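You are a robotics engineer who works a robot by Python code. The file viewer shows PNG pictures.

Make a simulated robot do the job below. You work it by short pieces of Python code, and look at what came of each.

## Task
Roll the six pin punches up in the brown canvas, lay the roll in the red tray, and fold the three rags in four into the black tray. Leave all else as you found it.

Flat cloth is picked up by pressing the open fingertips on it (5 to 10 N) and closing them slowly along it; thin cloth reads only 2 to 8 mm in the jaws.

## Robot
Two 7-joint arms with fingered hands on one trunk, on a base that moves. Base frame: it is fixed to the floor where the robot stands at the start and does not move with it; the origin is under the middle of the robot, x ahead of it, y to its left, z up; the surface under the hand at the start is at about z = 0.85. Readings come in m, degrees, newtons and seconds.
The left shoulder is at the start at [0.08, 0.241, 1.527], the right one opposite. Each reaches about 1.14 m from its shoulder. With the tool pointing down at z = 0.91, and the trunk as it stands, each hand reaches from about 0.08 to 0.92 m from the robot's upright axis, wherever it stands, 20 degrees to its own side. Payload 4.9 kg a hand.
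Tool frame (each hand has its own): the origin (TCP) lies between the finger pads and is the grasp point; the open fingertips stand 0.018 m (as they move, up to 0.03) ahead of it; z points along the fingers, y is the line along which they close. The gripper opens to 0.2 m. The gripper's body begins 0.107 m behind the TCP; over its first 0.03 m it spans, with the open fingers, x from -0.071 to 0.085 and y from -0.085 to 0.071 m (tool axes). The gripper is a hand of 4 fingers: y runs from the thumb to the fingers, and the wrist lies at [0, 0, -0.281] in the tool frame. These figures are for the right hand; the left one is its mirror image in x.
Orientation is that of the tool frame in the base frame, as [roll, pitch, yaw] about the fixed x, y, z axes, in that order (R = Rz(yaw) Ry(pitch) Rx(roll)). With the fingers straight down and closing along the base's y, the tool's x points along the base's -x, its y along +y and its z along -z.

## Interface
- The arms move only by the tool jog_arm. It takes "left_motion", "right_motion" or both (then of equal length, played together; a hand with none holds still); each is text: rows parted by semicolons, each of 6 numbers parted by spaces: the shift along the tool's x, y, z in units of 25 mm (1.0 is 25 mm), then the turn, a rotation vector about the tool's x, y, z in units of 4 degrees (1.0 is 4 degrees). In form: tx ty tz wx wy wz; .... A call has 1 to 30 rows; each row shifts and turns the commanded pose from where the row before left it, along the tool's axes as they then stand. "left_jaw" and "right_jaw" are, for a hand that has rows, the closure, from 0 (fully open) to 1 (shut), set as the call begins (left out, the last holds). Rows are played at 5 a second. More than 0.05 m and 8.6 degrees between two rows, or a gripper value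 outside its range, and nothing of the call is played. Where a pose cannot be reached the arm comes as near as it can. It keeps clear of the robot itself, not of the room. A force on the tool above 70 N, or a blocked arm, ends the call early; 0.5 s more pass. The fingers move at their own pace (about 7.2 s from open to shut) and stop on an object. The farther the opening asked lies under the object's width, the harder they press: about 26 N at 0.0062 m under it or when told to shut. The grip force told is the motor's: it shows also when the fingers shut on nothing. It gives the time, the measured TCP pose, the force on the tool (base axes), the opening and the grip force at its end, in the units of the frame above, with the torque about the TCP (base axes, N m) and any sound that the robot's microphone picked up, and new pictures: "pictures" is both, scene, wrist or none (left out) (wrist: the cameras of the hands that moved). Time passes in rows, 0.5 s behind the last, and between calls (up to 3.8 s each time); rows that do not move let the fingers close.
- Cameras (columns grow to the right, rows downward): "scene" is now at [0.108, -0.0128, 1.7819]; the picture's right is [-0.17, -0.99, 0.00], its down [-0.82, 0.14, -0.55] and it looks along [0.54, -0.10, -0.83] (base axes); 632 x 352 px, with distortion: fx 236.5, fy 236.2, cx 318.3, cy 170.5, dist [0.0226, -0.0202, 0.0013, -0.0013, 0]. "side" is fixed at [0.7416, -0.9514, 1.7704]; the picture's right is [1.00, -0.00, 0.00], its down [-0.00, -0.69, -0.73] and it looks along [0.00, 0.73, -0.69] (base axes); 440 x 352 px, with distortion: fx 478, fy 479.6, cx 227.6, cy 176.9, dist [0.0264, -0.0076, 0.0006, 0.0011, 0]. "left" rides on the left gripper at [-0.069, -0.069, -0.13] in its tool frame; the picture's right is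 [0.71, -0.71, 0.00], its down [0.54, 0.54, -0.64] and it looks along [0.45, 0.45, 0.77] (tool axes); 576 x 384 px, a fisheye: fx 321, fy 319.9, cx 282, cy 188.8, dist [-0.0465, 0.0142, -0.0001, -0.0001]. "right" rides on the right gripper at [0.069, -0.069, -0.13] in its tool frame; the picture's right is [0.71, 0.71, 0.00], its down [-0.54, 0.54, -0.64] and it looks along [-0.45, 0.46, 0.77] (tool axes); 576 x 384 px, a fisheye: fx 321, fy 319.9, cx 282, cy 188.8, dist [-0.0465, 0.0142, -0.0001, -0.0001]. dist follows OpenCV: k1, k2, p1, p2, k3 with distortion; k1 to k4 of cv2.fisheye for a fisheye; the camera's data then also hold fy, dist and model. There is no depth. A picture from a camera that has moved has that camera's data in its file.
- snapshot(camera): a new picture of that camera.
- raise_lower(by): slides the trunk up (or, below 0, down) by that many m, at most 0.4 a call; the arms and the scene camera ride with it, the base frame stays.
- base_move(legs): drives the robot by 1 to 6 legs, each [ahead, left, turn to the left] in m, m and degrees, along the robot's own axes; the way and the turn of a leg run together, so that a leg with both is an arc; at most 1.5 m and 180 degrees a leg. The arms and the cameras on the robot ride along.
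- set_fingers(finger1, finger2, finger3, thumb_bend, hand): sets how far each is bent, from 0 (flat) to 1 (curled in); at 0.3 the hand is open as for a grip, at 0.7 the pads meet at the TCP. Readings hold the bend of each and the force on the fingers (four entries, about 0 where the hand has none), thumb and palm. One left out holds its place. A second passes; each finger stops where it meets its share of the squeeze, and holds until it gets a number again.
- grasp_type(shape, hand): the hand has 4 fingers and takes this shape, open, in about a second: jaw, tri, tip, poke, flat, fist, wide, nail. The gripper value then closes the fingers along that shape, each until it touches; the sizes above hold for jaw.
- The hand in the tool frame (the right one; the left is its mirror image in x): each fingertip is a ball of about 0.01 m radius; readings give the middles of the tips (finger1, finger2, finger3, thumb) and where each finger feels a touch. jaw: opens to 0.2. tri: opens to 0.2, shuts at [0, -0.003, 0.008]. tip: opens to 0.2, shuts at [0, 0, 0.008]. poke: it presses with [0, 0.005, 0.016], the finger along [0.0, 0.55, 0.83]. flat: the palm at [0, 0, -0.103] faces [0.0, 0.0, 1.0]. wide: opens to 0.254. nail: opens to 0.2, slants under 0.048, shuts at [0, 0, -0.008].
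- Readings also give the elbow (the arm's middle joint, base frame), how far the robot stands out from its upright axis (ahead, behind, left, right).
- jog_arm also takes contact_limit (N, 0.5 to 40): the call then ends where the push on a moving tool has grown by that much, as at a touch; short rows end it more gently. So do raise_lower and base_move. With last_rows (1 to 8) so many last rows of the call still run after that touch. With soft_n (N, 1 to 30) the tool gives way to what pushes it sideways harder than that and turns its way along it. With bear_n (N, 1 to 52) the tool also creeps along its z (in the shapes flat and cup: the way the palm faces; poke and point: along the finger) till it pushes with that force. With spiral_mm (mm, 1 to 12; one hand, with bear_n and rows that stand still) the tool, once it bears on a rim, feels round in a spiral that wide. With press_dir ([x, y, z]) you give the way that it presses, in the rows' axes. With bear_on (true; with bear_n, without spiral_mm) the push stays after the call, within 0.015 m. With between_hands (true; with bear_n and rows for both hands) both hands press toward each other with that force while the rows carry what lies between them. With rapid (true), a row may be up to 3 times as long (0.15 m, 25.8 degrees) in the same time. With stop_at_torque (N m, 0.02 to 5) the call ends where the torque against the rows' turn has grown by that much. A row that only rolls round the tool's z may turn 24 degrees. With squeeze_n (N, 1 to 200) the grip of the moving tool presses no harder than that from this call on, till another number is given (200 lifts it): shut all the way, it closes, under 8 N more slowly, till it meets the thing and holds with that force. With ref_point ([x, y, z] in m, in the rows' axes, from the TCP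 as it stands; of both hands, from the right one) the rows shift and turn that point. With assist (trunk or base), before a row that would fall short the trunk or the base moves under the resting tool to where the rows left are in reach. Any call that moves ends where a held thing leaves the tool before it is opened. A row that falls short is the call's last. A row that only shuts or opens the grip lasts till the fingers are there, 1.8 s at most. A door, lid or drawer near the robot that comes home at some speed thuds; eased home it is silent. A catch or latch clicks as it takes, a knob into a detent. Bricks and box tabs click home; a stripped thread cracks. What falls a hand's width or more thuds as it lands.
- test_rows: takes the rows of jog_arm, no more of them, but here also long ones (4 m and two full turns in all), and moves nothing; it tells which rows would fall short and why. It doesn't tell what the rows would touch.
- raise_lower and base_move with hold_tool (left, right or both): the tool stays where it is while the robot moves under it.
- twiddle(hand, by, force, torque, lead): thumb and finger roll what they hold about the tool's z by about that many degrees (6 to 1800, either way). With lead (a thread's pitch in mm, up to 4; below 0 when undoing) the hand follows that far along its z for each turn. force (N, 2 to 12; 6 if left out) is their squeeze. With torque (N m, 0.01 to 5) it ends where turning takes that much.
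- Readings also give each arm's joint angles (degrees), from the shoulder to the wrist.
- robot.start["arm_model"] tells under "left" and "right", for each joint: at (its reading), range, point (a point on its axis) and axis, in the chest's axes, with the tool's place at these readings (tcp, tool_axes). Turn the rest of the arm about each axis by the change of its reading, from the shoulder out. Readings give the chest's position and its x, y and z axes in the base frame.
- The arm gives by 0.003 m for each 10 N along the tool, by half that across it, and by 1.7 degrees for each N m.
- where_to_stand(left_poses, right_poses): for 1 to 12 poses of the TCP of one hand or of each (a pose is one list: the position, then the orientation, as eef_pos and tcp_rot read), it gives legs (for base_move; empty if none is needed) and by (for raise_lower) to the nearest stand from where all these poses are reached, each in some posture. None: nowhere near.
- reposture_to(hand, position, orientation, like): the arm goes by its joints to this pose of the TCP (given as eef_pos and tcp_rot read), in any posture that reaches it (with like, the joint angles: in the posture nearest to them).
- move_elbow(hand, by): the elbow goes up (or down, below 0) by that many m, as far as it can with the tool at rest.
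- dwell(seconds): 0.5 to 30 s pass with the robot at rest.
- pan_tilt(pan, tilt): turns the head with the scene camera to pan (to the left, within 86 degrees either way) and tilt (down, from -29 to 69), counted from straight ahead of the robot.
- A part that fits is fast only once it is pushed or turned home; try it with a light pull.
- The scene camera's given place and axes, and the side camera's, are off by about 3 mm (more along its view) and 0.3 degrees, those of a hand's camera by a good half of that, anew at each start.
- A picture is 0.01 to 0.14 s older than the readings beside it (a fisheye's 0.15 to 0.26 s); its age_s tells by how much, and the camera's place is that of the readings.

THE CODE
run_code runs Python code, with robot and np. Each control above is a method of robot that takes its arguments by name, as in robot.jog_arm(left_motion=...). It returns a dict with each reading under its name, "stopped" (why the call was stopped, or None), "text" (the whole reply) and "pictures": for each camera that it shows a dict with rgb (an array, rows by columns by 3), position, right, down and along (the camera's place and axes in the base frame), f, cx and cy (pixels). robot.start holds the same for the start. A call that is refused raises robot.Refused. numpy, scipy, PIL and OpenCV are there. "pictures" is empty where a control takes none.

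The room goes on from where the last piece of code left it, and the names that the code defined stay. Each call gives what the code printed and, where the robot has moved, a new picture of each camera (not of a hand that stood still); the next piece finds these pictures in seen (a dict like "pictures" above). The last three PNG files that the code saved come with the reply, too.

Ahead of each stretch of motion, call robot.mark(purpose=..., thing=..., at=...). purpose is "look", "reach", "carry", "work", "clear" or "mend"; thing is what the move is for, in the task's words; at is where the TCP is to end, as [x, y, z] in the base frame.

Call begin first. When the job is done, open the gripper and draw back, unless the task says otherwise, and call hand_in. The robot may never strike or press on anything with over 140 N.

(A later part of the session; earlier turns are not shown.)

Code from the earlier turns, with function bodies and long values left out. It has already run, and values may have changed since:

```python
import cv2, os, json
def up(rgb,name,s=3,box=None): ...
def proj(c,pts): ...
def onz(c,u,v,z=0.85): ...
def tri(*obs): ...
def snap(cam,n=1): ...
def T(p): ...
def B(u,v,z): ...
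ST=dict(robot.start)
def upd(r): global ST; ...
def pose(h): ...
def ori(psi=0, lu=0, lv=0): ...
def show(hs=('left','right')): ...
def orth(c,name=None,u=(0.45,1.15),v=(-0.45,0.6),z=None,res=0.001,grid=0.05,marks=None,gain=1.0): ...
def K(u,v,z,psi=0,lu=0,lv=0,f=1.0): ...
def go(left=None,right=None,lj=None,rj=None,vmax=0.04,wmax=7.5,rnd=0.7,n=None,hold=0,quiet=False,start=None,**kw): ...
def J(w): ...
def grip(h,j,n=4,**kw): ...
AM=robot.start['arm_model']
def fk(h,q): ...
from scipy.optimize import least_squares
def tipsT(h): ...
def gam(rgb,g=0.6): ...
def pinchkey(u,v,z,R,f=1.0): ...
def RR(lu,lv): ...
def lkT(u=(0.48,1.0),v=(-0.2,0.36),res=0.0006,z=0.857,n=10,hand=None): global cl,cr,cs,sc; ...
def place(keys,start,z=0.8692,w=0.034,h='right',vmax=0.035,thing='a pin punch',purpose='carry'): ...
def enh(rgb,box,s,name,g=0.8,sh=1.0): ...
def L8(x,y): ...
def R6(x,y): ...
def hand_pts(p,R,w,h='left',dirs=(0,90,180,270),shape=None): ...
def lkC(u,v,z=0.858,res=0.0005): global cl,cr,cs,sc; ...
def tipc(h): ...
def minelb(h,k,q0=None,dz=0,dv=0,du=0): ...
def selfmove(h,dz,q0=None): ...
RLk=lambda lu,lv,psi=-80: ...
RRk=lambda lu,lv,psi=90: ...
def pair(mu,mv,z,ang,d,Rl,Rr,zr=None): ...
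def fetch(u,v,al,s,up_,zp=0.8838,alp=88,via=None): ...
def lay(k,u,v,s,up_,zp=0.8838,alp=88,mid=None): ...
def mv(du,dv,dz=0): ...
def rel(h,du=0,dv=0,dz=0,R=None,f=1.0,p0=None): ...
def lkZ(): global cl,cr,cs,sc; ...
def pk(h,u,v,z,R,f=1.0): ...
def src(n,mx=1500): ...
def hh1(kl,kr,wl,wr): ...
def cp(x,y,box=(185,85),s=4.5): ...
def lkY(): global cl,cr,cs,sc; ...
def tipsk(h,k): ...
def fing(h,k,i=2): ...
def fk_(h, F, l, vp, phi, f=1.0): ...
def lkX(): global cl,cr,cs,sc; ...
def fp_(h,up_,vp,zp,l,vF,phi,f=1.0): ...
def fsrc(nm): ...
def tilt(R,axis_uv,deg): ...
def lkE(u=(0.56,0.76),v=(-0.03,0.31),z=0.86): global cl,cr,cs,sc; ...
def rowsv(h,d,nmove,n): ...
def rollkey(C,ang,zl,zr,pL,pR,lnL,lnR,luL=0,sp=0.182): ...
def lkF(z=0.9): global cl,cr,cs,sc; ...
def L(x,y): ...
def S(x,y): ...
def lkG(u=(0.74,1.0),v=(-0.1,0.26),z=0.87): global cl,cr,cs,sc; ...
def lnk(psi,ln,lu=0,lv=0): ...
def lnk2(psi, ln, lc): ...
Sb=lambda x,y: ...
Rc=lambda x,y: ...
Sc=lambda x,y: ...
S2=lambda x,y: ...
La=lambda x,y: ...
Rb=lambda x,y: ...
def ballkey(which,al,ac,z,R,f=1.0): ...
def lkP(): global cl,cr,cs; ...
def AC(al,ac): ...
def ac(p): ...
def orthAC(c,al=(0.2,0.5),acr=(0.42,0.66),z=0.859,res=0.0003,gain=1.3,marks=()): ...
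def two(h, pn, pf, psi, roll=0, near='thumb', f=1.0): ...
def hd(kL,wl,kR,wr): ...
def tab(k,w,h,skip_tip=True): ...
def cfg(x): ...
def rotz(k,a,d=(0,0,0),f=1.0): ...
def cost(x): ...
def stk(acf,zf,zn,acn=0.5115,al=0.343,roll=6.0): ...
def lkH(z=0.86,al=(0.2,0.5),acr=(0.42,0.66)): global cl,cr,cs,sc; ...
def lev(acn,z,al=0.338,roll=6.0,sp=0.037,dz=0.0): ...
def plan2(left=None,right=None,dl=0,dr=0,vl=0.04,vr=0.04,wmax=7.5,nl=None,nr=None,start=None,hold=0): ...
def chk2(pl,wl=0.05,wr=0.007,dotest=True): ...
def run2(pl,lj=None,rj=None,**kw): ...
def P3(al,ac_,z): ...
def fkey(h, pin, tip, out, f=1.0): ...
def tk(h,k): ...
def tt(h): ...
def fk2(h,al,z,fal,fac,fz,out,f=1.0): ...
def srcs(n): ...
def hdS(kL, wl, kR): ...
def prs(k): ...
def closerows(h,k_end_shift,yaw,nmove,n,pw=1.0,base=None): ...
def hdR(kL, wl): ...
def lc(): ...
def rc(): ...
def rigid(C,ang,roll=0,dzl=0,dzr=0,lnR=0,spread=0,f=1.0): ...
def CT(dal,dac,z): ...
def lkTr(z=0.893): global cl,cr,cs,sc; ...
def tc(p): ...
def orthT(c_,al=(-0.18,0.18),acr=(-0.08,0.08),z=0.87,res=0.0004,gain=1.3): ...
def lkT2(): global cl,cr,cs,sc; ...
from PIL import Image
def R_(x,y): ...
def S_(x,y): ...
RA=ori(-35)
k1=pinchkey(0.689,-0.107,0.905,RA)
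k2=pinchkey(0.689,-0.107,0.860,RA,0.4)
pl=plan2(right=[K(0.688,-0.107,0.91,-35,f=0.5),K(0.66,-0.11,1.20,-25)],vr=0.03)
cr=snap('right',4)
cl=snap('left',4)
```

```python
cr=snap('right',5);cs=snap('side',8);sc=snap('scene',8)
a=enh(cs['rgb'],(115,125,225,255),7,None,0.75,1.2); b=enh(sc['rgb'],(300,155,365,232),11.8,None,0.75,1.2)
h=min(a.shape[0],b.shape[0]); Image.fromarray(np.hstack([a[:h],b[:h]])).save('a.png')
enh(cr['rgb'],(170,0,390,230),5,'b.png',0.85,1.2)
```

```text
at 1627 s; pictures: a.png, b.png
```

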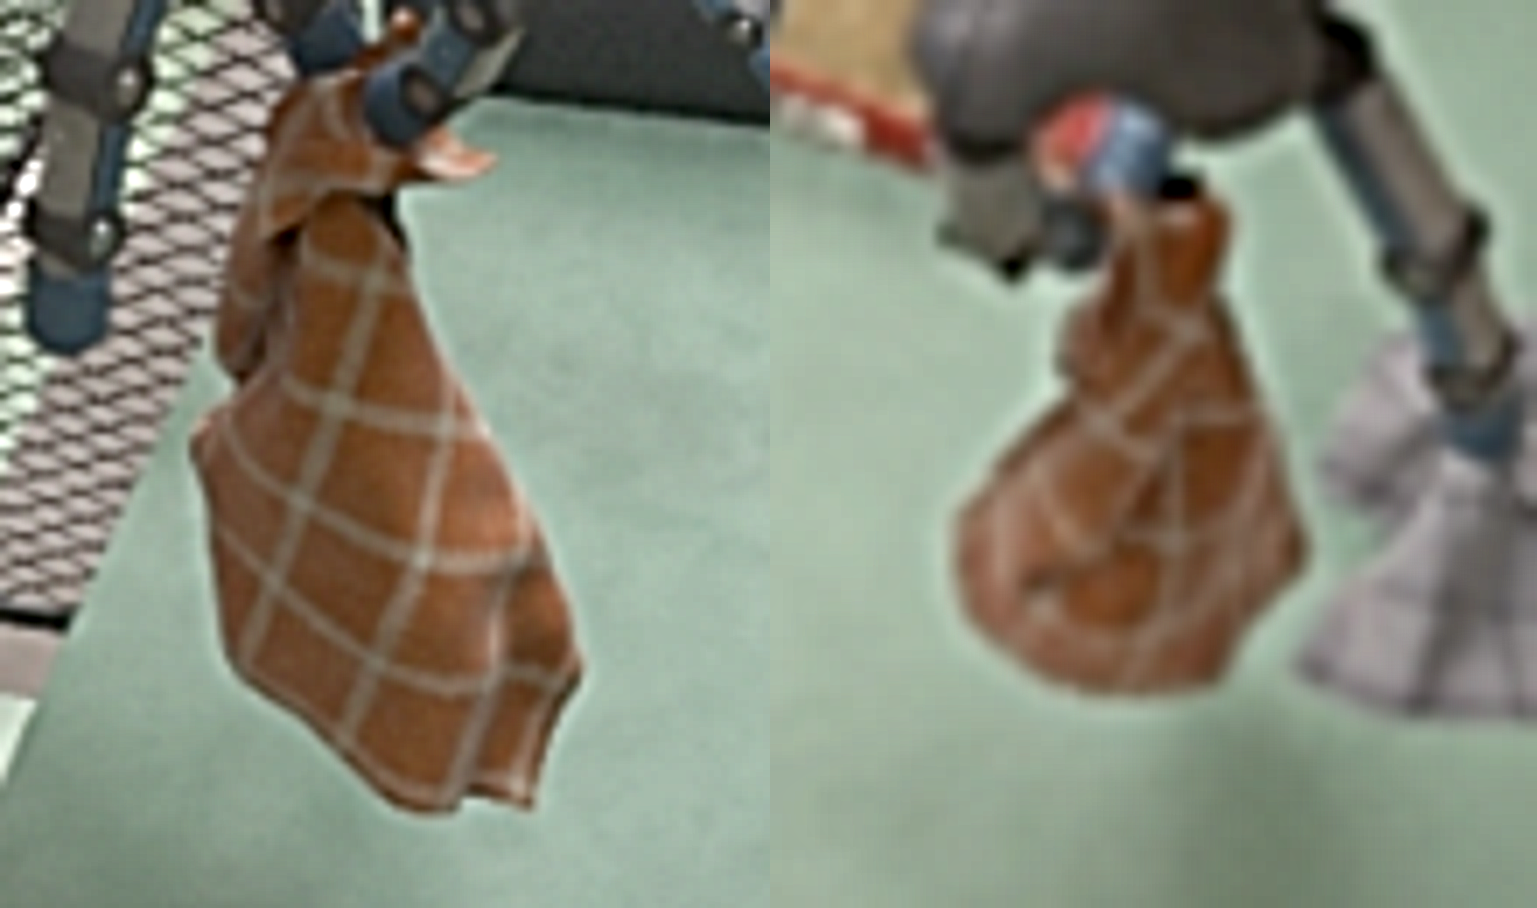

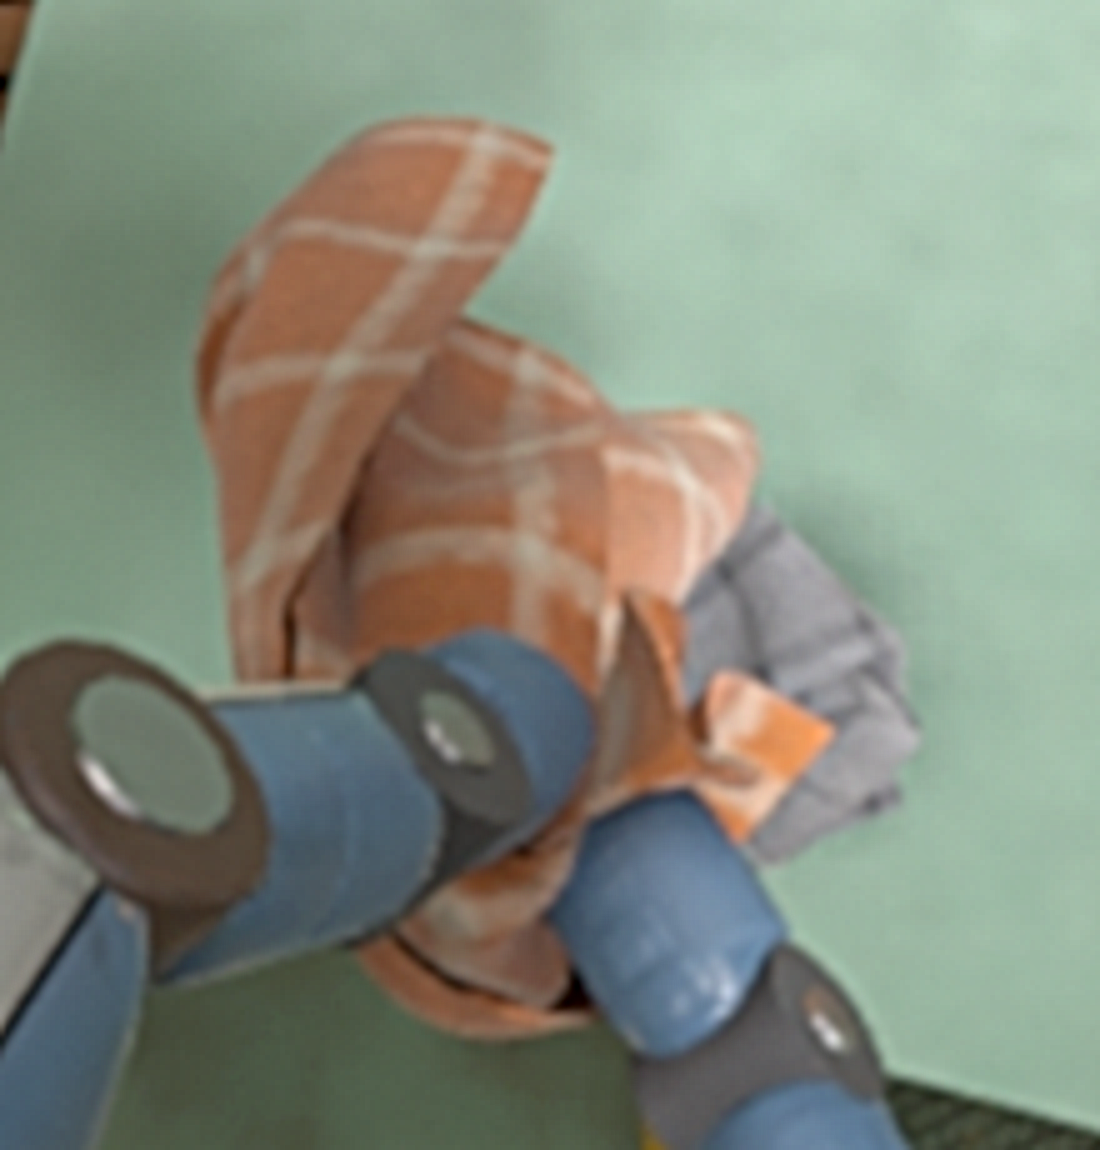

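```python
def Rb(x,y): return (cr,170+x/5-0.5,y/5-0.5)
def Sa(x,y): return (cs,115+x/7-0.5,125+y/7-0.5)
def Ca(x,y): return (sc,300+(x-770)/11.8-0.5,155+y/11.8-0.5)
# draw the hand-camera rays of the hem crossings into the fixed views, with heights marked
cs=snap('side',16);sc=snap('scene',24);cr=snap('right',6)
a=enh(cs['rgb'],(115,125,225,255),7,None,0.75,1.2); b=enh(sc['rgb'],(300,155,365,232),11.8,None,0.7,1.5)
a=np.ascontiguousarray(a);b=np.ascontiguousarray(b)
for (x,y),col in (((550,150),(0,255,255)),((430,245),(255,255,0)),((345,370),(255,0,255)),((250,575),(0,0,255)),((750,430),(0,255,0))):
    for z in np.arange(0.92,1.14,0.02):
        p=onz(*Rb(x,y),z)
        q=np.ravel(proj(cs,p));cv2.circle(a,(int((q[0]+.5-115)*7),int((q[1]+.5-125)*7)),3,col,-1)
        if col==(0,255,255): cv2.putText(a,'%.2f'%z,(int((q[0]+.5-115)*7)+4,int((q[1]+.5-125)*7)),0,0.4,col,1)
        q=np.ravel(proj(sc,p));cv2.circle(b,(int((q[0]+.5-300)*11.8),int((q[1]+.5-155)*11.8)),3,col,-1)
        cv2.putText(b,'%.2f'%z,(int((q[0]+.5-300)*11.8)+4,int((q[1]+.5-155)*11.8)),0,0.35,col,1)
h=min(a.shape[0],b.shape[0]); Image.fromarray(np.hstack([a[:h],b[:h]])).save('a.png')
for z in (0.96,0.98,1.0,1.02,1.04): print(z,T(onz(*Rb(550,150),z)))
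```

```text
0.96 [ 0.6504 -0.0869  0.96  ]
0.98 [ 0.6491 -0.0833  0.98  ]
1.0 [ 0.6478 -0.0797  1.    ]
1.02 [ 0.6464 -0.0761  1.02  ]
1.04 [ 0.6451 -0.0725  1.04  ]
at 1627 s; pictures: a.png
```

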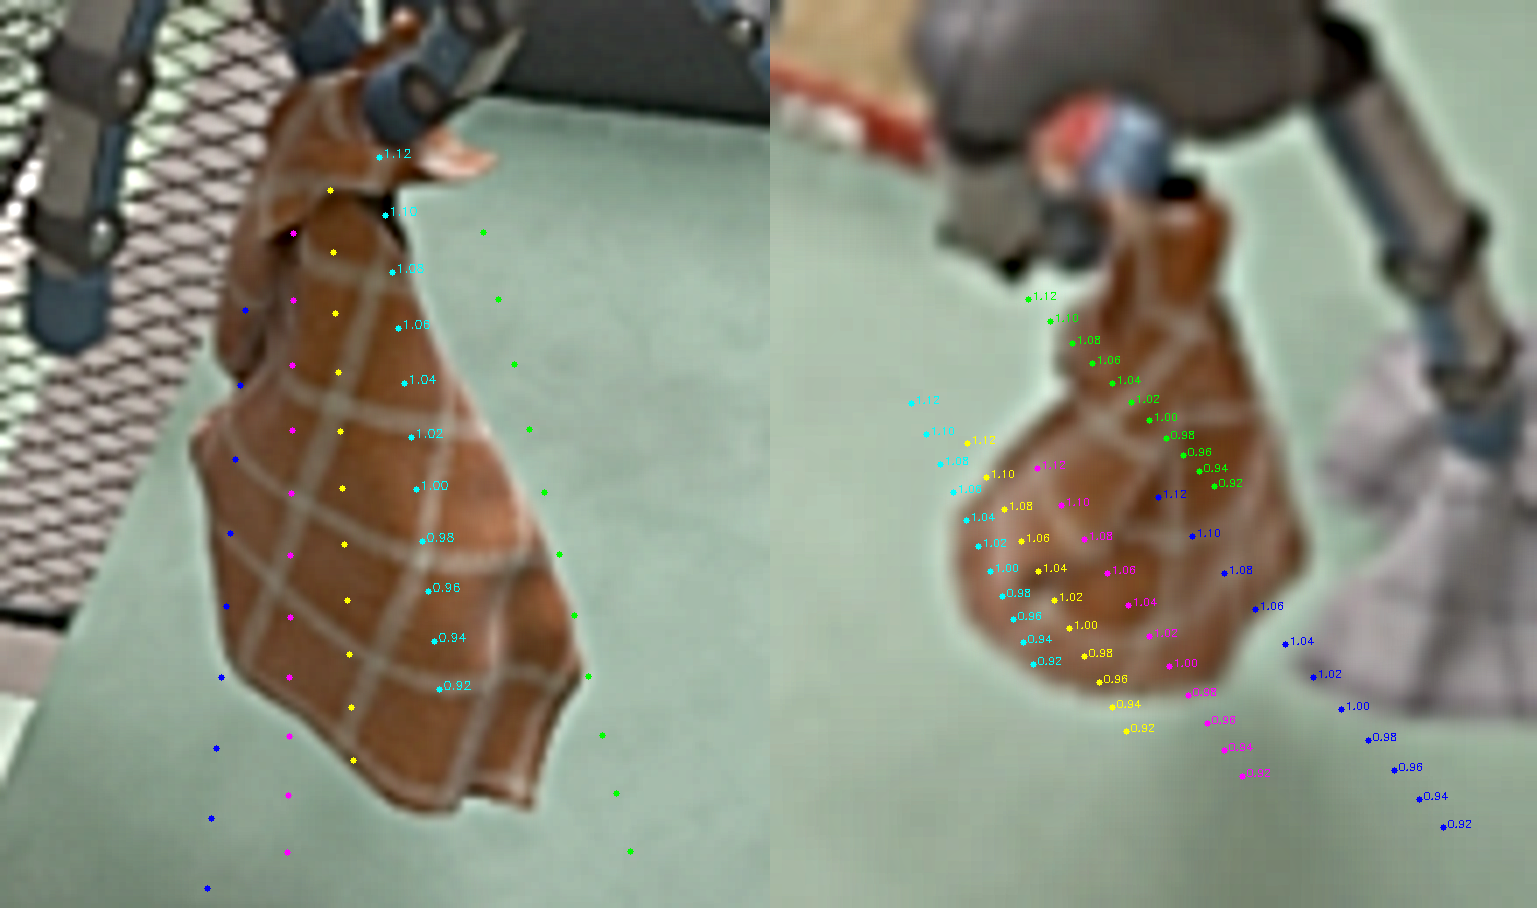

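```python
pl=plan2(left=[K(0.62,0.29,1.04,-92)],right=[K(0.64,0.08,1.145,85)],dr=1,vl=0.03,vr=0.03,wmax=6)
chk2(pl,0.042,0.0,True)
st={h:pl[h][1][-1][:2] for h in pl}
pl2=plan2(right=[K(0.64,0.03,1.08,85),K(0.64,-0.07,0.96,85),K(0.64,-0.14,0.915,85)],start=st,vr=0.025)
print(len(pl2['right'][1]))
```

```text
hand-hand [78, 96, 110, 105, 105, 110, 116, 115, 108, 104, 102, 103, 107, 112, 118, 124, 126, 112, 98, 85, 75, 70]
left black,red,table,lf,bf [ 96.4 211.6 170.5 181.6 353.6] [5 0 0 7 7]
   elbow v 0.438 0.496 q [  49.   94. -128.  111.   80.  -53.  -46.]
right black,red,table,lf,bf [281.8 273.  276.  411.2 334.1] [21 19 21 21 21]
   elbow v -0.506 -0.295 q [  15.   92. -110.  108.   86.  -71.   27.]
every row is in reach
15
at 1627 s; pictures: scene, side
```

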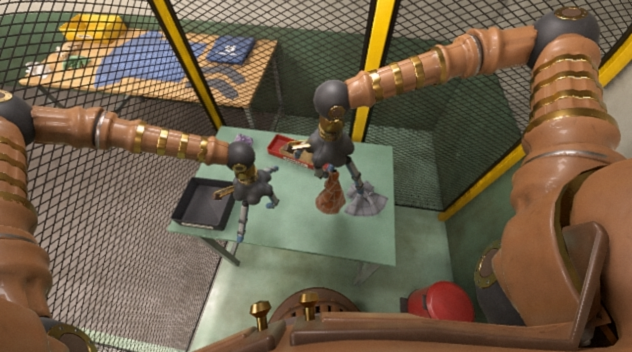

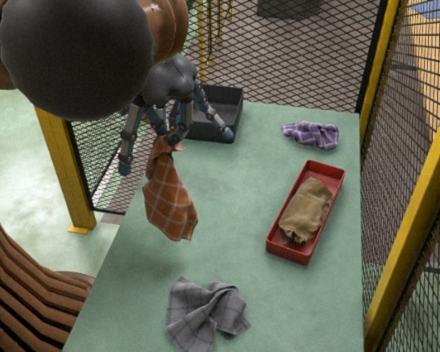

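```python
def elb(h,p,R,zs):
    q=np.array(ST[h+'_joint angles'],float);lo=np.array(AM[h]['range'])[:,0]-1;hi=np.array(AM[h]['range'])[:,1]+1
    for z in zs:
        q0=q.copy()
        def f(x):
            a,Q,pts=fk(h,x);return np.r_[(a-p)*100,(R.inv()*Q).as_rotvec()*20,(x-q0)*0.001,(pts[3][2]-z)*10]
        s=least_squares(f,np.clip(q,lo+.1,hi-.1),bounds=(lo,hi));q=s.x
        print('  ',z,np.round(T(fk(h,q)[2][3]),3),np.round(q),round(s.cost,3))
for nm,k in (('now',pose('left')),('tray low',K(0.62,0.40,0.89,-90)),('tray high',K(0.62,0.39,1.08,-90)),('hang',K(0.5,0.2,1.15,-90)),('purple',K(0.87,0.40,0.87,-90))):
    print(nm);elb('left',k[0],k[1],(1.55,1.45,1.35,1.25))
```

```text
now
   1.55 [0.46  0.427 1.55 ] [  33.   92. -128.  118.   71.  -56.  -27.] 0.0
   1.45 [0.401 0.456 1.45 ] [  42.   78. -118.  118.   65.  -73.  -35.] 0.0
   1.35 [0.345 0.444 1.35 ] [  49.   63. -109.  118.   57.  -87.  -43.] 0.0
   1.25 [0.29  0.389 1.25 ] [  54.   46. -101.  118.   47. -102.  -55.] 0.0
tray low
   1.55 [0.406 0.467 1.52 ] [  41.   89. -148.   87.   92.  -32.  -62.] 0.047
   1.45 [0.329 0.496 1.45 ] [  52.   79. -132.   87.   77.  -49.  -64.] 0.001
   1.35 [0.254 0.48  1.35 ] [  63.   64. -115.   87.   62.  -67.  -72.] 0.001
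   1.25 [0.213 0.414 1.25 ] [ 69.  46. -97.  87.  46. -83. -84.] 0.001
tray high
   1.55 [0.278 0.529 1.55 ] [  61.   91. -117.  106.   83.  -63.  -61.] 0.001
   1.45 [0.238 0.524 1.45 ] [  66.   77. -105.  106.   73.  -79.  -65.] 0.0
   1.35 [0.217 0.488 1.35 ] [ 69.  62. -94. 106.  62. -94. -71.] 0.0
   1.25 [0.221 0.412 1.25 ] [  67.   44.  -78.  106.   47. -109.  -82.] 0.001
hang
   1.55 [0.278 0.529 1.55 ] [  61.   90. -113.  138.   73.  -75.  -28.] 0.001
   1.45 [0.241 0.524 1.45 ] [  66.   77. -106.  138.   69.  -89.  -33.] 0.0
   1.35 [0.213 0.488 1.35 ] [  69.   62. -101.  138.   64. -104.  -40.] 0.0
   1.25 [0.197 0.434 1.269] [  72.   49.  -96.  138.   57. -116.  -47.] 0.019
purple
   1.55 [0.523 0.276 1.377] [  11.   70. -148.   21.  141.  -51. -105.] 2.19
   1.45 [0.521 0.265 1.365] [  10.   68. -148.   16.  143.  -52. -107.] 0.895
   1.35 [0.519 0.252 1.35 ] [   8.   66. -148.   11.  144.  -55. -109.] 0.477
   1.25 [0.515 0.238 1.335] [   7.   64. -148.    6.  146.  -57. -111.] 0.903
at 1627 s; pictures: none, as the robot has not moved
```

```python
sc=snap('scene',10)
enh(sc['rgb'],(230,170,560,352),5,'a.png',0.8,1.0)
orth(sc,'c.png',u=(-0.1,1.2),v=(-1.2,0.7),z=0.0,res=0.0015,grid=0.1,gain=1.4)
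print(T(np.array(ST['robot x, y, heading'][:2]+[0])))
print(T(np.array(cs['position'])))
```

```text
[ 0.153  -0.1597  0.    ]
[ 0.8998 -0.8035  1.7704]
at 1627 s; pictures: a.png, c.png
```

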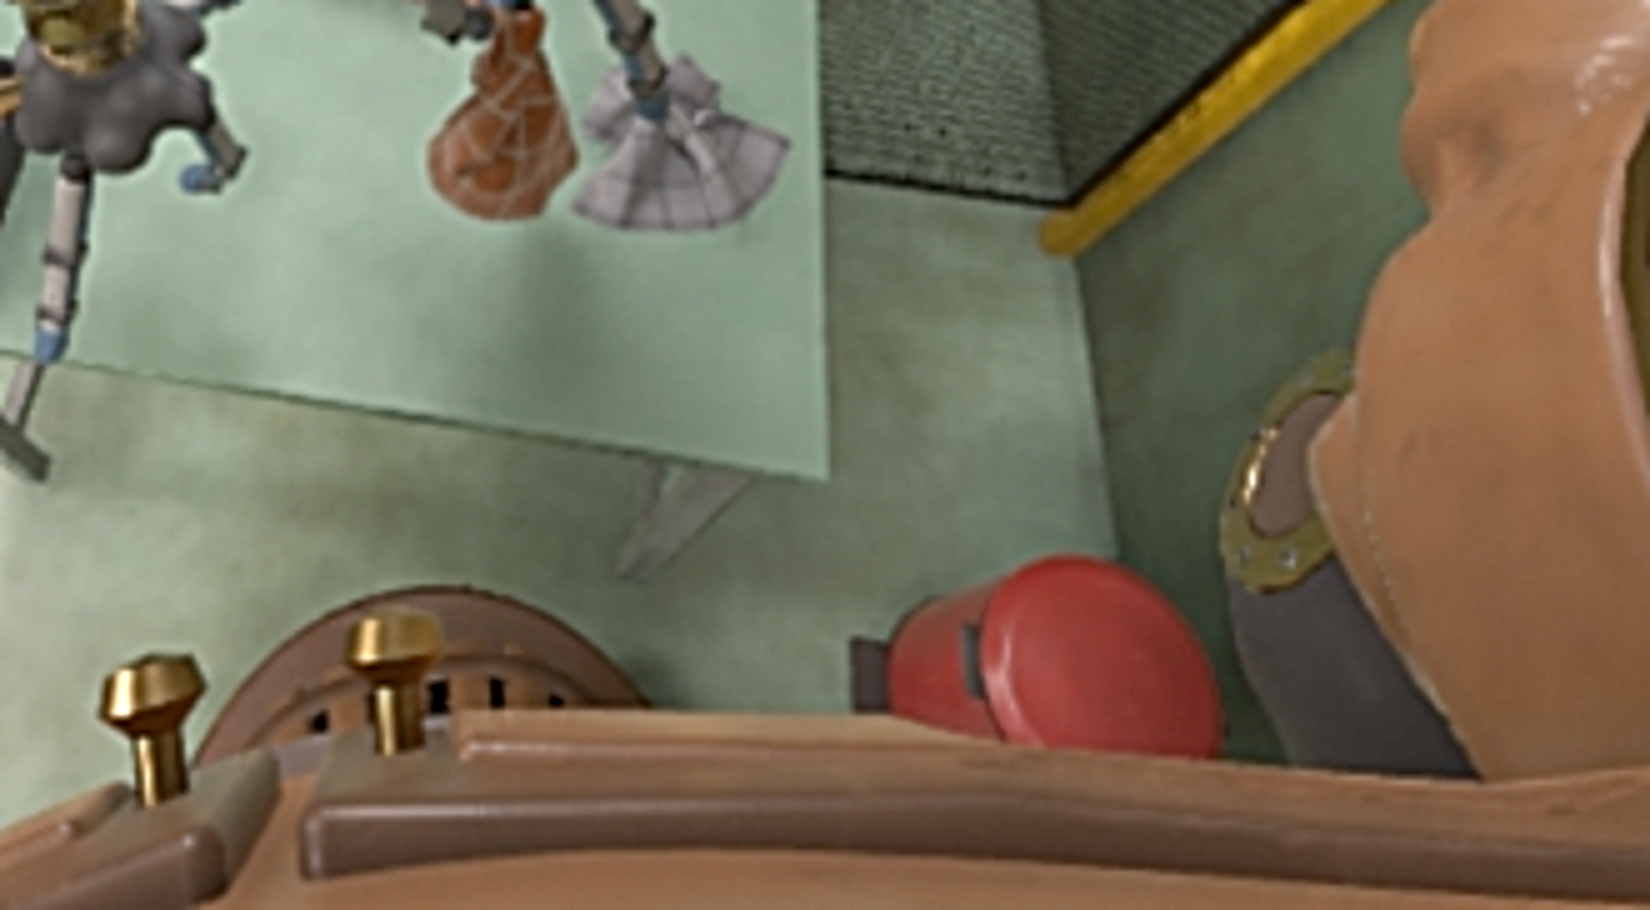

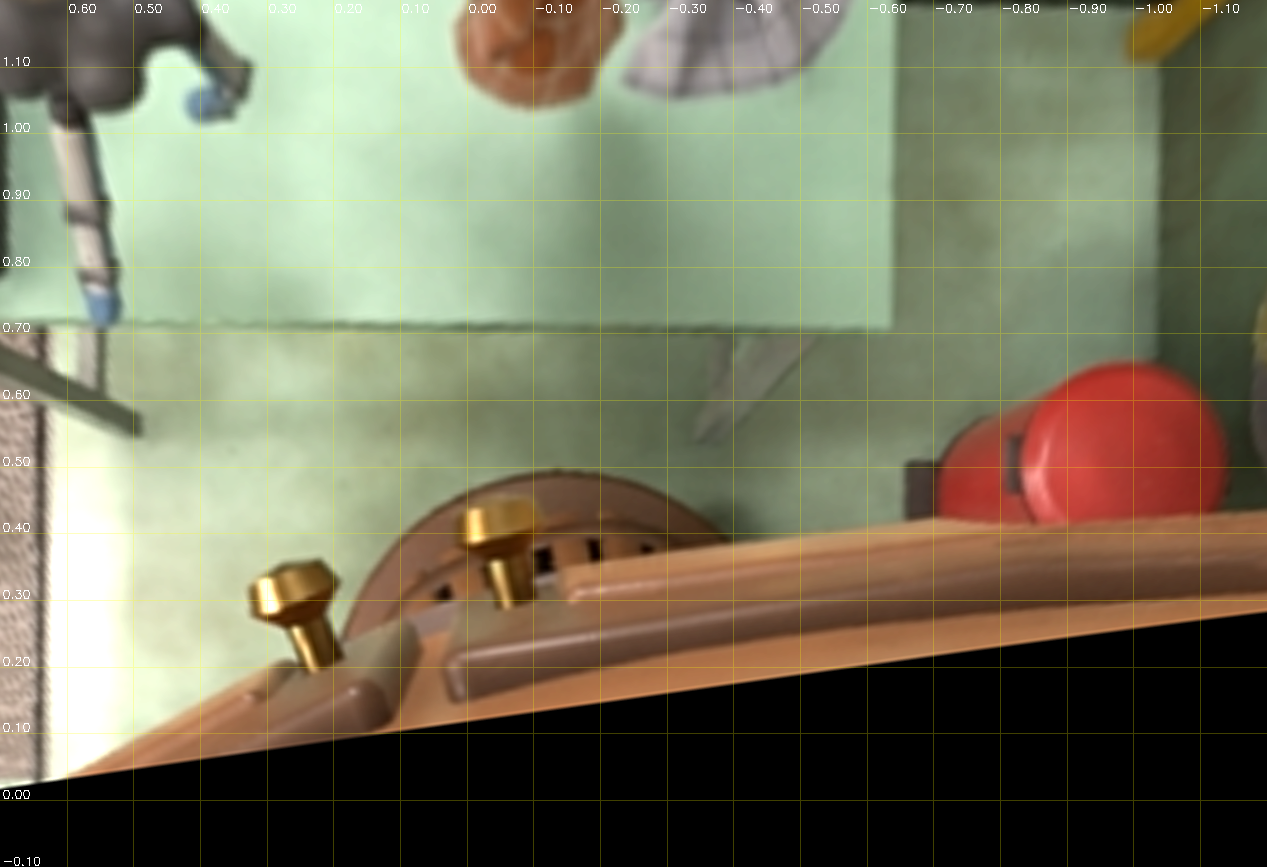

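```python
robot.mark(purpose="work",thing="orange rag",at=[float(x) for x in B(0.64,0.08,1.145)])
r=upd(robot.base_move(legs=[[-0.0234,-0.071,0]],hold_tool='both'));show()
print(T(np.array(ST['robot x, y, heading'][:2]+[0])),ST['robot x, y, heading'],ST['right_fingertips'])
pl=plan2(left=[K(0.62,0.29,1.04,-92)],right=[K(0.64,0.08,1.145,85)],dr=1,vl=0.03,vr=0.03,wmax=6)
chk2(pl,0.042,0.0,True)
```

```text
t 1629.7 stopped None
left uvz [0.6005 0.1229 1.0279] psi,lu,lv [-99.7  -0.1  -0.2] F [0.5, -1.7, -0.1] w 0.0416 grip 0.0 ff [0.0, 0.1, 0.1, 0.0, 0.0, 0.0] 
    elbow [0.4071 0.3941 1.559 ] q [41.7, 91.9, -129.0, 117.3, 71.0, -55.1, -36.7]
right uvz [ 0.6601 -0.1093  1.1972] psi,lu,lv [-24.9  -0.3  -0.4] F [0.6, 0.1, -2.8] w 0.0 grip 26.0 ff [0.1, 0.0, 0.0, 0.0, 0.1, 0.0] 
    elbow [ 0.7473 -0.5045  1.588 ] q [32.2, 93.6, -105.0, 123.6, 83.9, -75.3, 134.8]
[ 0.1554 -0.2295  0.    ] [0.1119, -0.2536, 7.6] [[0.1159, -0.0004, 0.0058], [0.0005, 0.0116, 0.0077], [-0.1161, 0.0003, 0.0072], [0.0004, -0.008, 0.0093]]
hand-hand [77, 95, 108, 102, 101, 105, 111, 110, 104, 101, 101, 104, 109, 115, 122, 128, 114, 99, 86, 75, 70]
left black,red,table,lf,bf [ 96.3 211.6 169.8 181.6 353.6] [5 0 0 7 7]
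   elbow v 0.399 0.438 q [  53.   95. -129.  105.   84.  -51.  -57.]
right black,red,table,lf,bf [281.8 273.  276.  411.2 334.1] [20 18 20 20 20]
   elbow v -0.502 -0.304 q [   7.   89. -108.   98.   87.  -73.   25.]
every row is in reach
at 1631 s; pictures: scene, side
```

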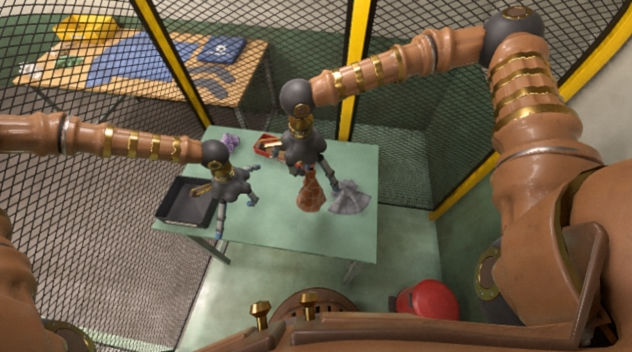

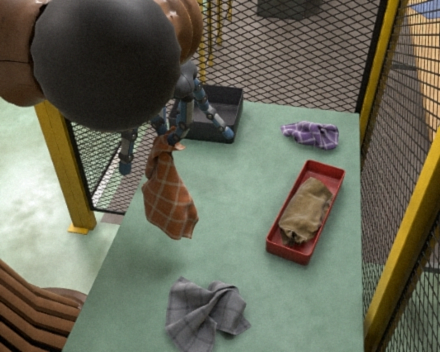

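```python
for z in (0.90,0.93,0.96): print(T(onz(cs,190.7,239.5,z)))
r=run2(pl)
cr=snap('right',4);cl=snap('left',4);up(np.hstack([gam(cl['rgb'],0.9),gam(cr['rgb'],0.9)]),'b.png',1.7)
```

```text
[ 0.6906 -0.1209  0.9   ]
[ 0.6978 -0.1444  0.93  ]
[ 0.705 -0.168  0.96 ]
t 1638.6 stopped None
left uvz [0.6195 0.2888 1.0403] psi,lu,lv [-92.1   0.2   0.2] F [-1.5, -1.1, -0.8] w 0.0416 grip 0.1 ff [0.0, 0.0, 0.0, 0.0, 0.1, 0.0] 
    elbow [0.3313 0.4363 1.588 ] q [52.7, 95.1, -129.1, 105.9, 83.6, -51.1, -56.6]
right uvz [0.6397 0.079  1.145 ] psi,lu,lv [84.8 -0.2 -0.1] F [0.2, -1.9, -1.6] w 0.0 grip 26.1 ff [0.0, 0.0, 0.0, 0.1, 0.1, 0.0] 
    elbow [ 0.735  -0.3086  1.554 ] q [6.9, 89.1, -107.6, 99.0, 85.7, -72.7, 26.3]
    err left [-0.0005 -0.0012  0.0003] 0.3 rows 21
    err right [-0.0003 -0.001   0.    ] 0.3 rows 21
    ['stops so far: 1']
at 1641 s; pictures: scene, right, left, side, b.png
```

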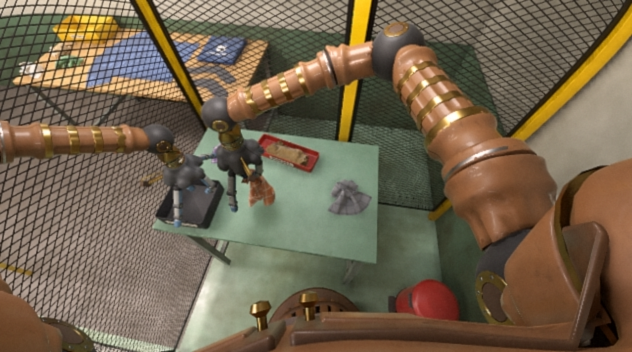

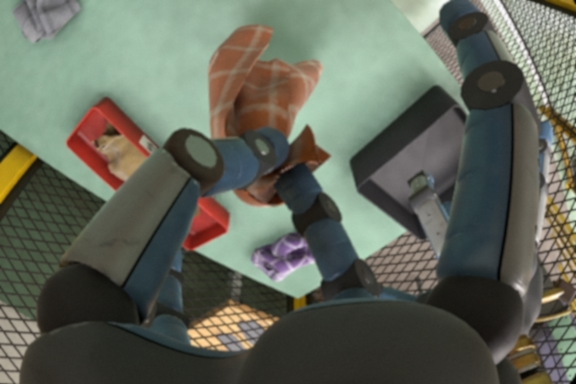

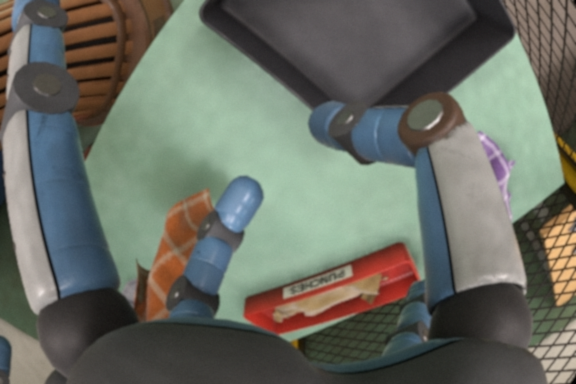

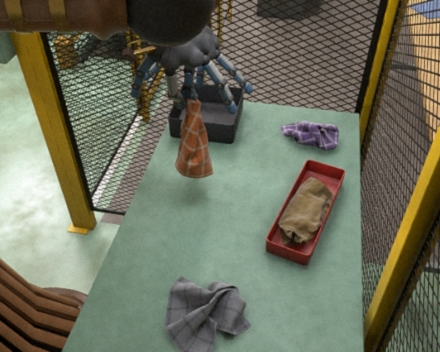

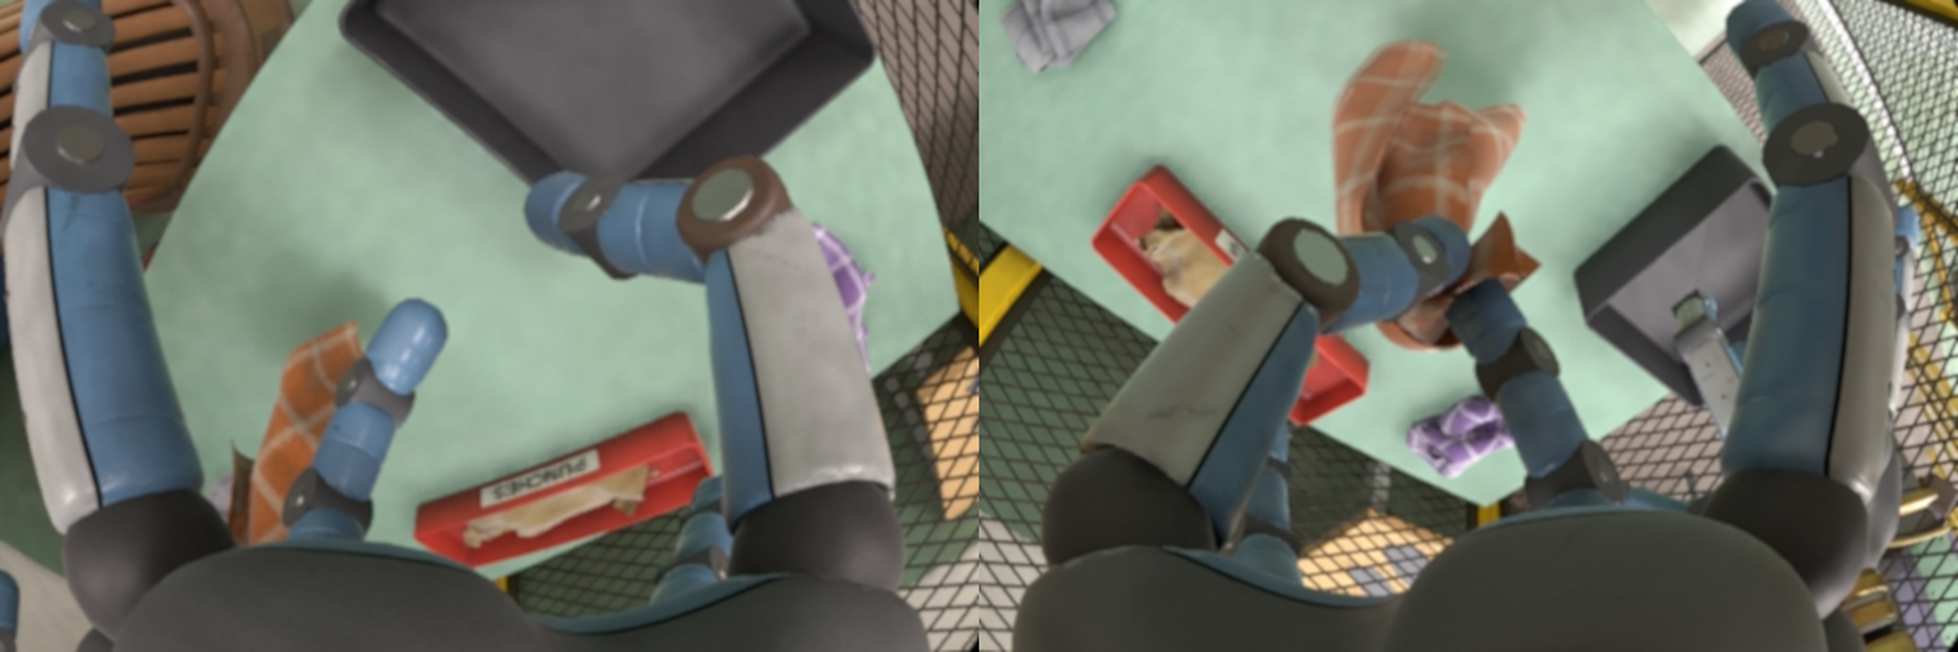

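```python
cs=snap('side',10);sc=snap('scene',20);cr=snap('right',5);cl=snap('left',5)
a=enh(cs['rgb'],(160,90,235,195),8.5,None,0.75,1.2); b=enh(sc['rgb'],(230,160,290,220),15,None,0.7,1.5)
h=min(a.shape[0],b.shape[0]); Image.fromarray(np.hstack([a[:h],b[:h]])).save('a.png')
a=enh(cl['rgb'],(110,170,260,330),5.5,None,0.7,1.2); b=enh(cr['rgb'],(190,10,350,170),5.5,None,0.8,1.2)
Image.fromarray(np.hstack([a,b])).save('b.png')
```

```text
at 1641 s; pictures: a.png, b.png
```

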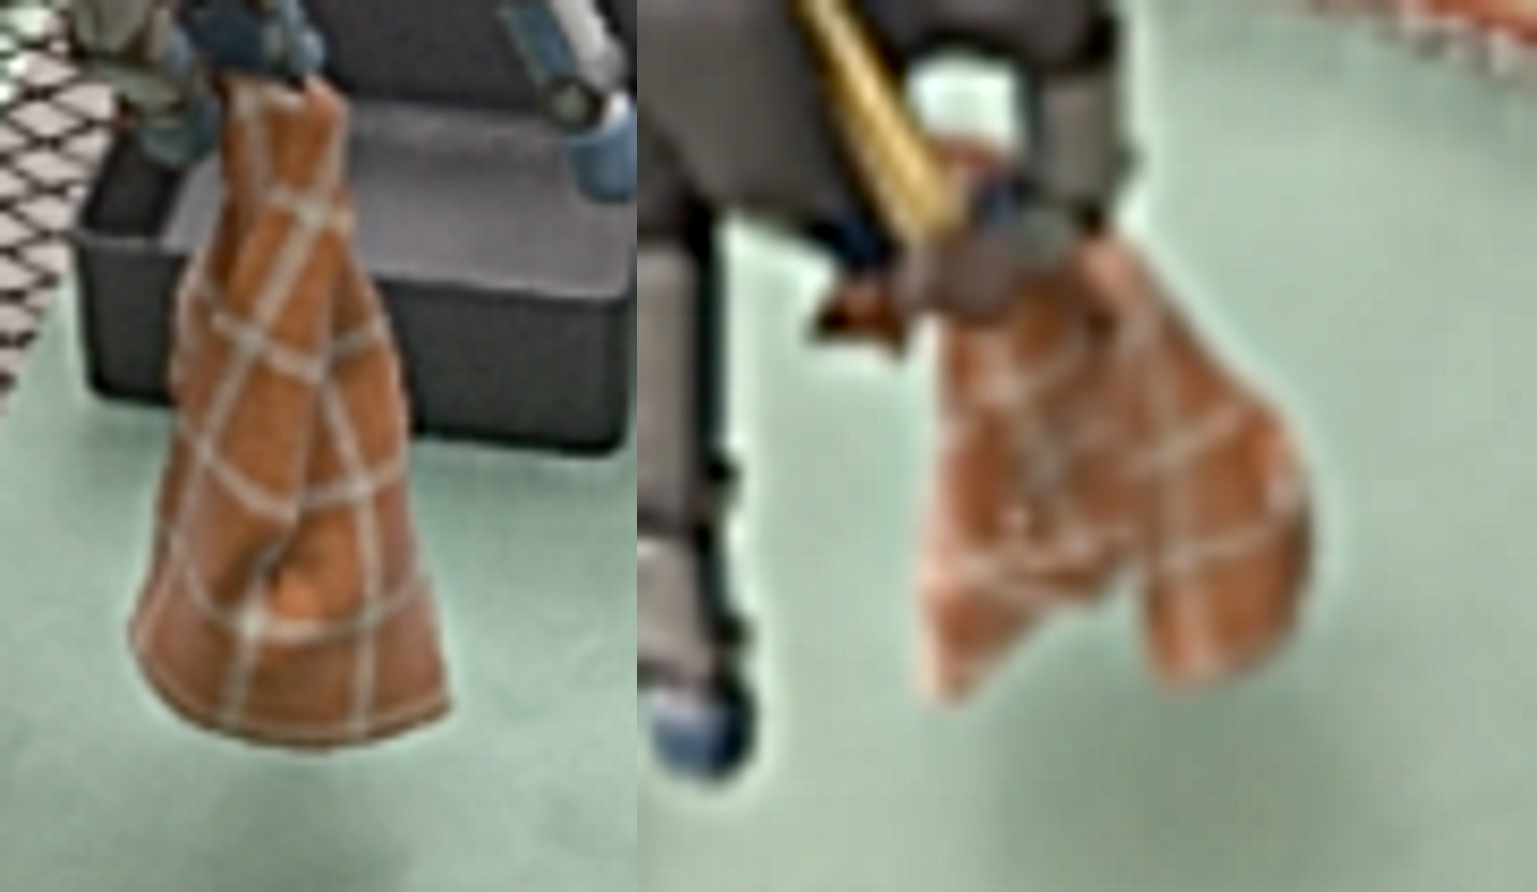

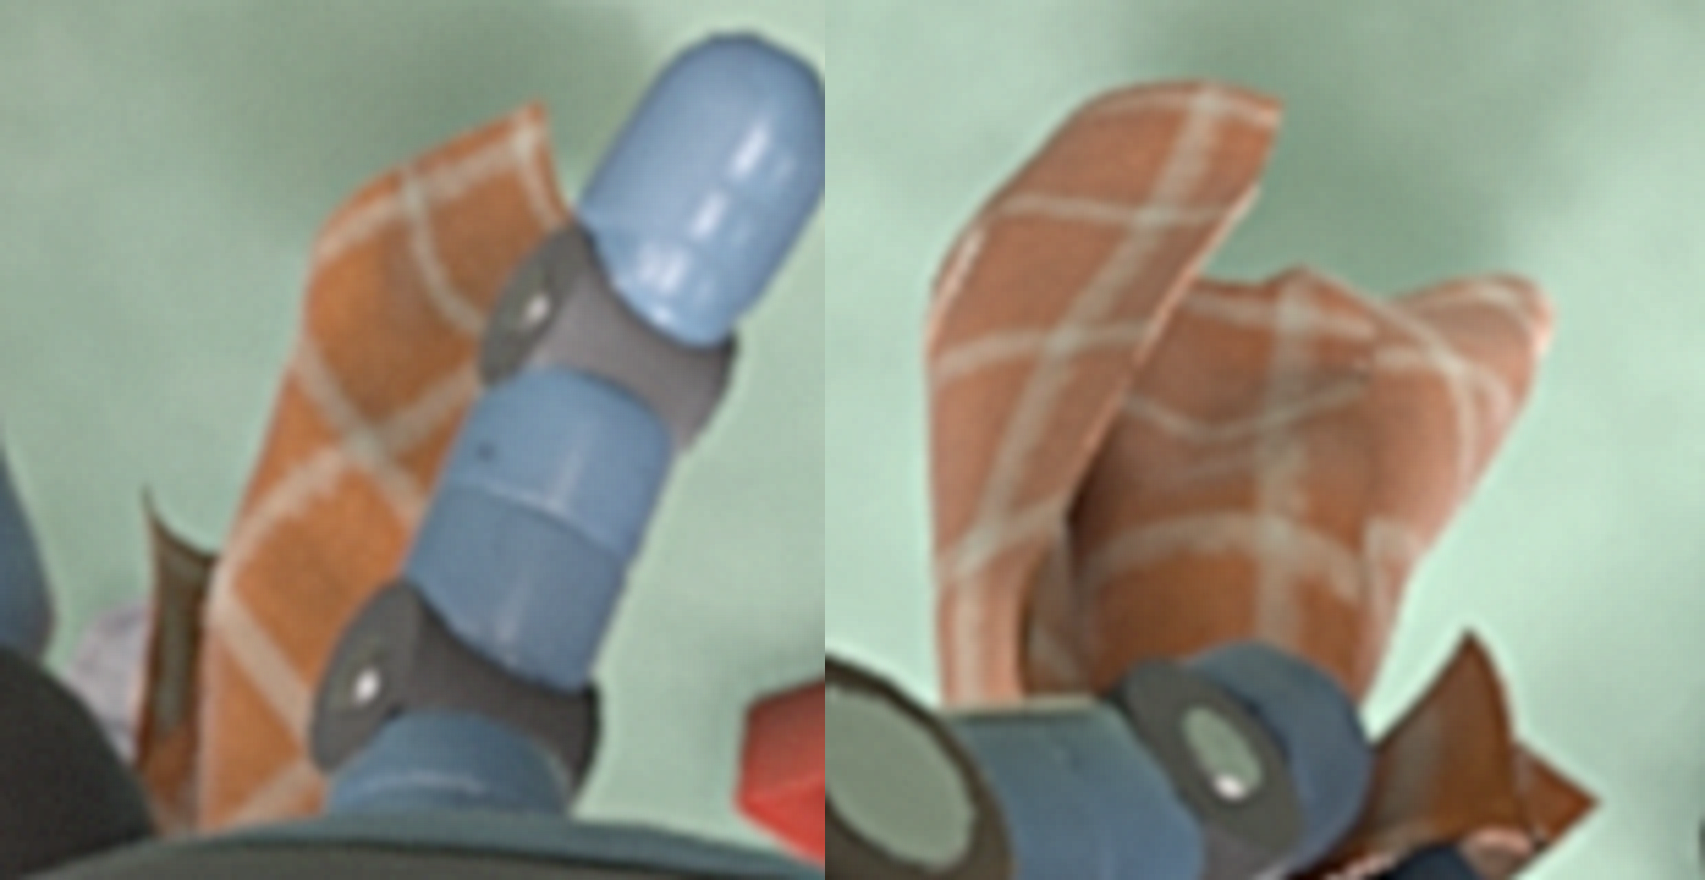

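```python
def Lb(x,y): return (cl,110+x/5.5-0.5,170+y/5.5-0.5)
def Rb(x,y): return (cr,190+(x-825)/5.5-0.5,10+y/5.5-0.5)
def Ca(x,y): return (sc,230+(x-637)/15-0.5,160+y/15-0.5)
def Sa(x,y): return (cs,160+x/8.5-0.5,90+y/8.5-0.5)
p,e=tri(Lb(148,488),Rb(1282,100),Ca(1160,690));print('B',T(p),e)
p,e=tri(Lb(538,102),Ca(945,700));print('C',T(p),e)
p,e=tri(Rb(1207,100),Ca(1190,680));print('Bx0',T(p),e)
p,e=tri(Rb(1160,215),Ca(1180,560));print('Bx1',T(p),e)
p,e=tri(Rb(1055,340),Ca(1165,455));print('Bx2',T(p),e)
print(tipc('right'))
```

```text
B [0.6175 0.0535 0.9756] [0.003, 0.0059, 0.0066]
C [0.6427 0.1406 0.9032] [0.001, 0.001]
Bx0 [0.6135 0.0383 1.0121] [0.004, 0.004]
Bx1 [0.6229 0.038  1.056 ] [0.0009, 0.0009]
Bx2 [0.6266 0.0334 1.1043] [0.0013, 0.0013]
[0.6418 0.0805 1.1369]
at 1641 s; pictures: none, as the robot has not moved
```

```python
robot.mark(purpose="work",thing="orange rag",at=[float(x) for x in B(0.64,-0.125,0.905)])
pl=plan2(left=[K(0.61,0.13,0.99,-92)],right=[K(0.64,0.05,1.07,85),K(0.64,-0.04,0.96,85),K(0.64,-0.125,0.905,85)],dl=8,vl=0.022,vr=0.02)
chk2(pl,0.042,0.0,False)
r=run2(pl)
lkT(u=(0.5,0.8),v=(-0.18,0.2),res=0.0004)
```

```text
hand-hand [72, 77, 85, 90, 95, 103, 115, 128, 134, 132, 124, 118, 114, 111, 108, 106, 104, 104]
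left black,red,table,lf,bf [ 84.3 183.  131.4 182.2 354. ] [11 17 17  0  0]
   elbow v 0.393 0.438 q [  41.   87. -130.  111.   70.  -54.  -32.]
right black,red,table,lf,bf [249.   81.6  36.  414.9 334.1] [ 6 15 17  0  9]
   elbow v -0.444 -0.306 q [  24.   75. -131.  104.   61.  -56.   27.]
t 1645.2 stopped None
left uvz [0.6115 0.1296 0.9901] psi,lu,lv [-92.   -0.3   0. ] F [-0.9, -1.2, -1.4] w 0.0416 grip 0.0 ff [0.0, 0.1, 0.0, 0.0, 0.0, 0.0] 
    elbow [0.4086 0.3914 1.526 ] q [41.3, 88.4, -130.1, 112.7, 69.7, -54.1, -31.4]
right uvz [ 0.6406 -0.1259  0.9054] psi,lu,lv [85.3  0.3  0.1] F [2.9, 1.7, -1.6] w 0.0 grip 25.5 ff [0.1, 0.1, 0.1, 0.0, 0.1, 0.0] 
    elbow [ 0.7323 -0.4503  1.431 ] q [24.5, 76.1, -130.7, 105.3, 61.6, -56.8, 27.4]
    err left [ 0.0015 -0.0004  0.0001] 0.3 rows 18
    err right [ 0.0006 -0.0009  0.0004] 0.44 rows 18
    ['stops so far: 1']
at 1645 s; pictures: scene, right, left, side, c.png, a.png
```

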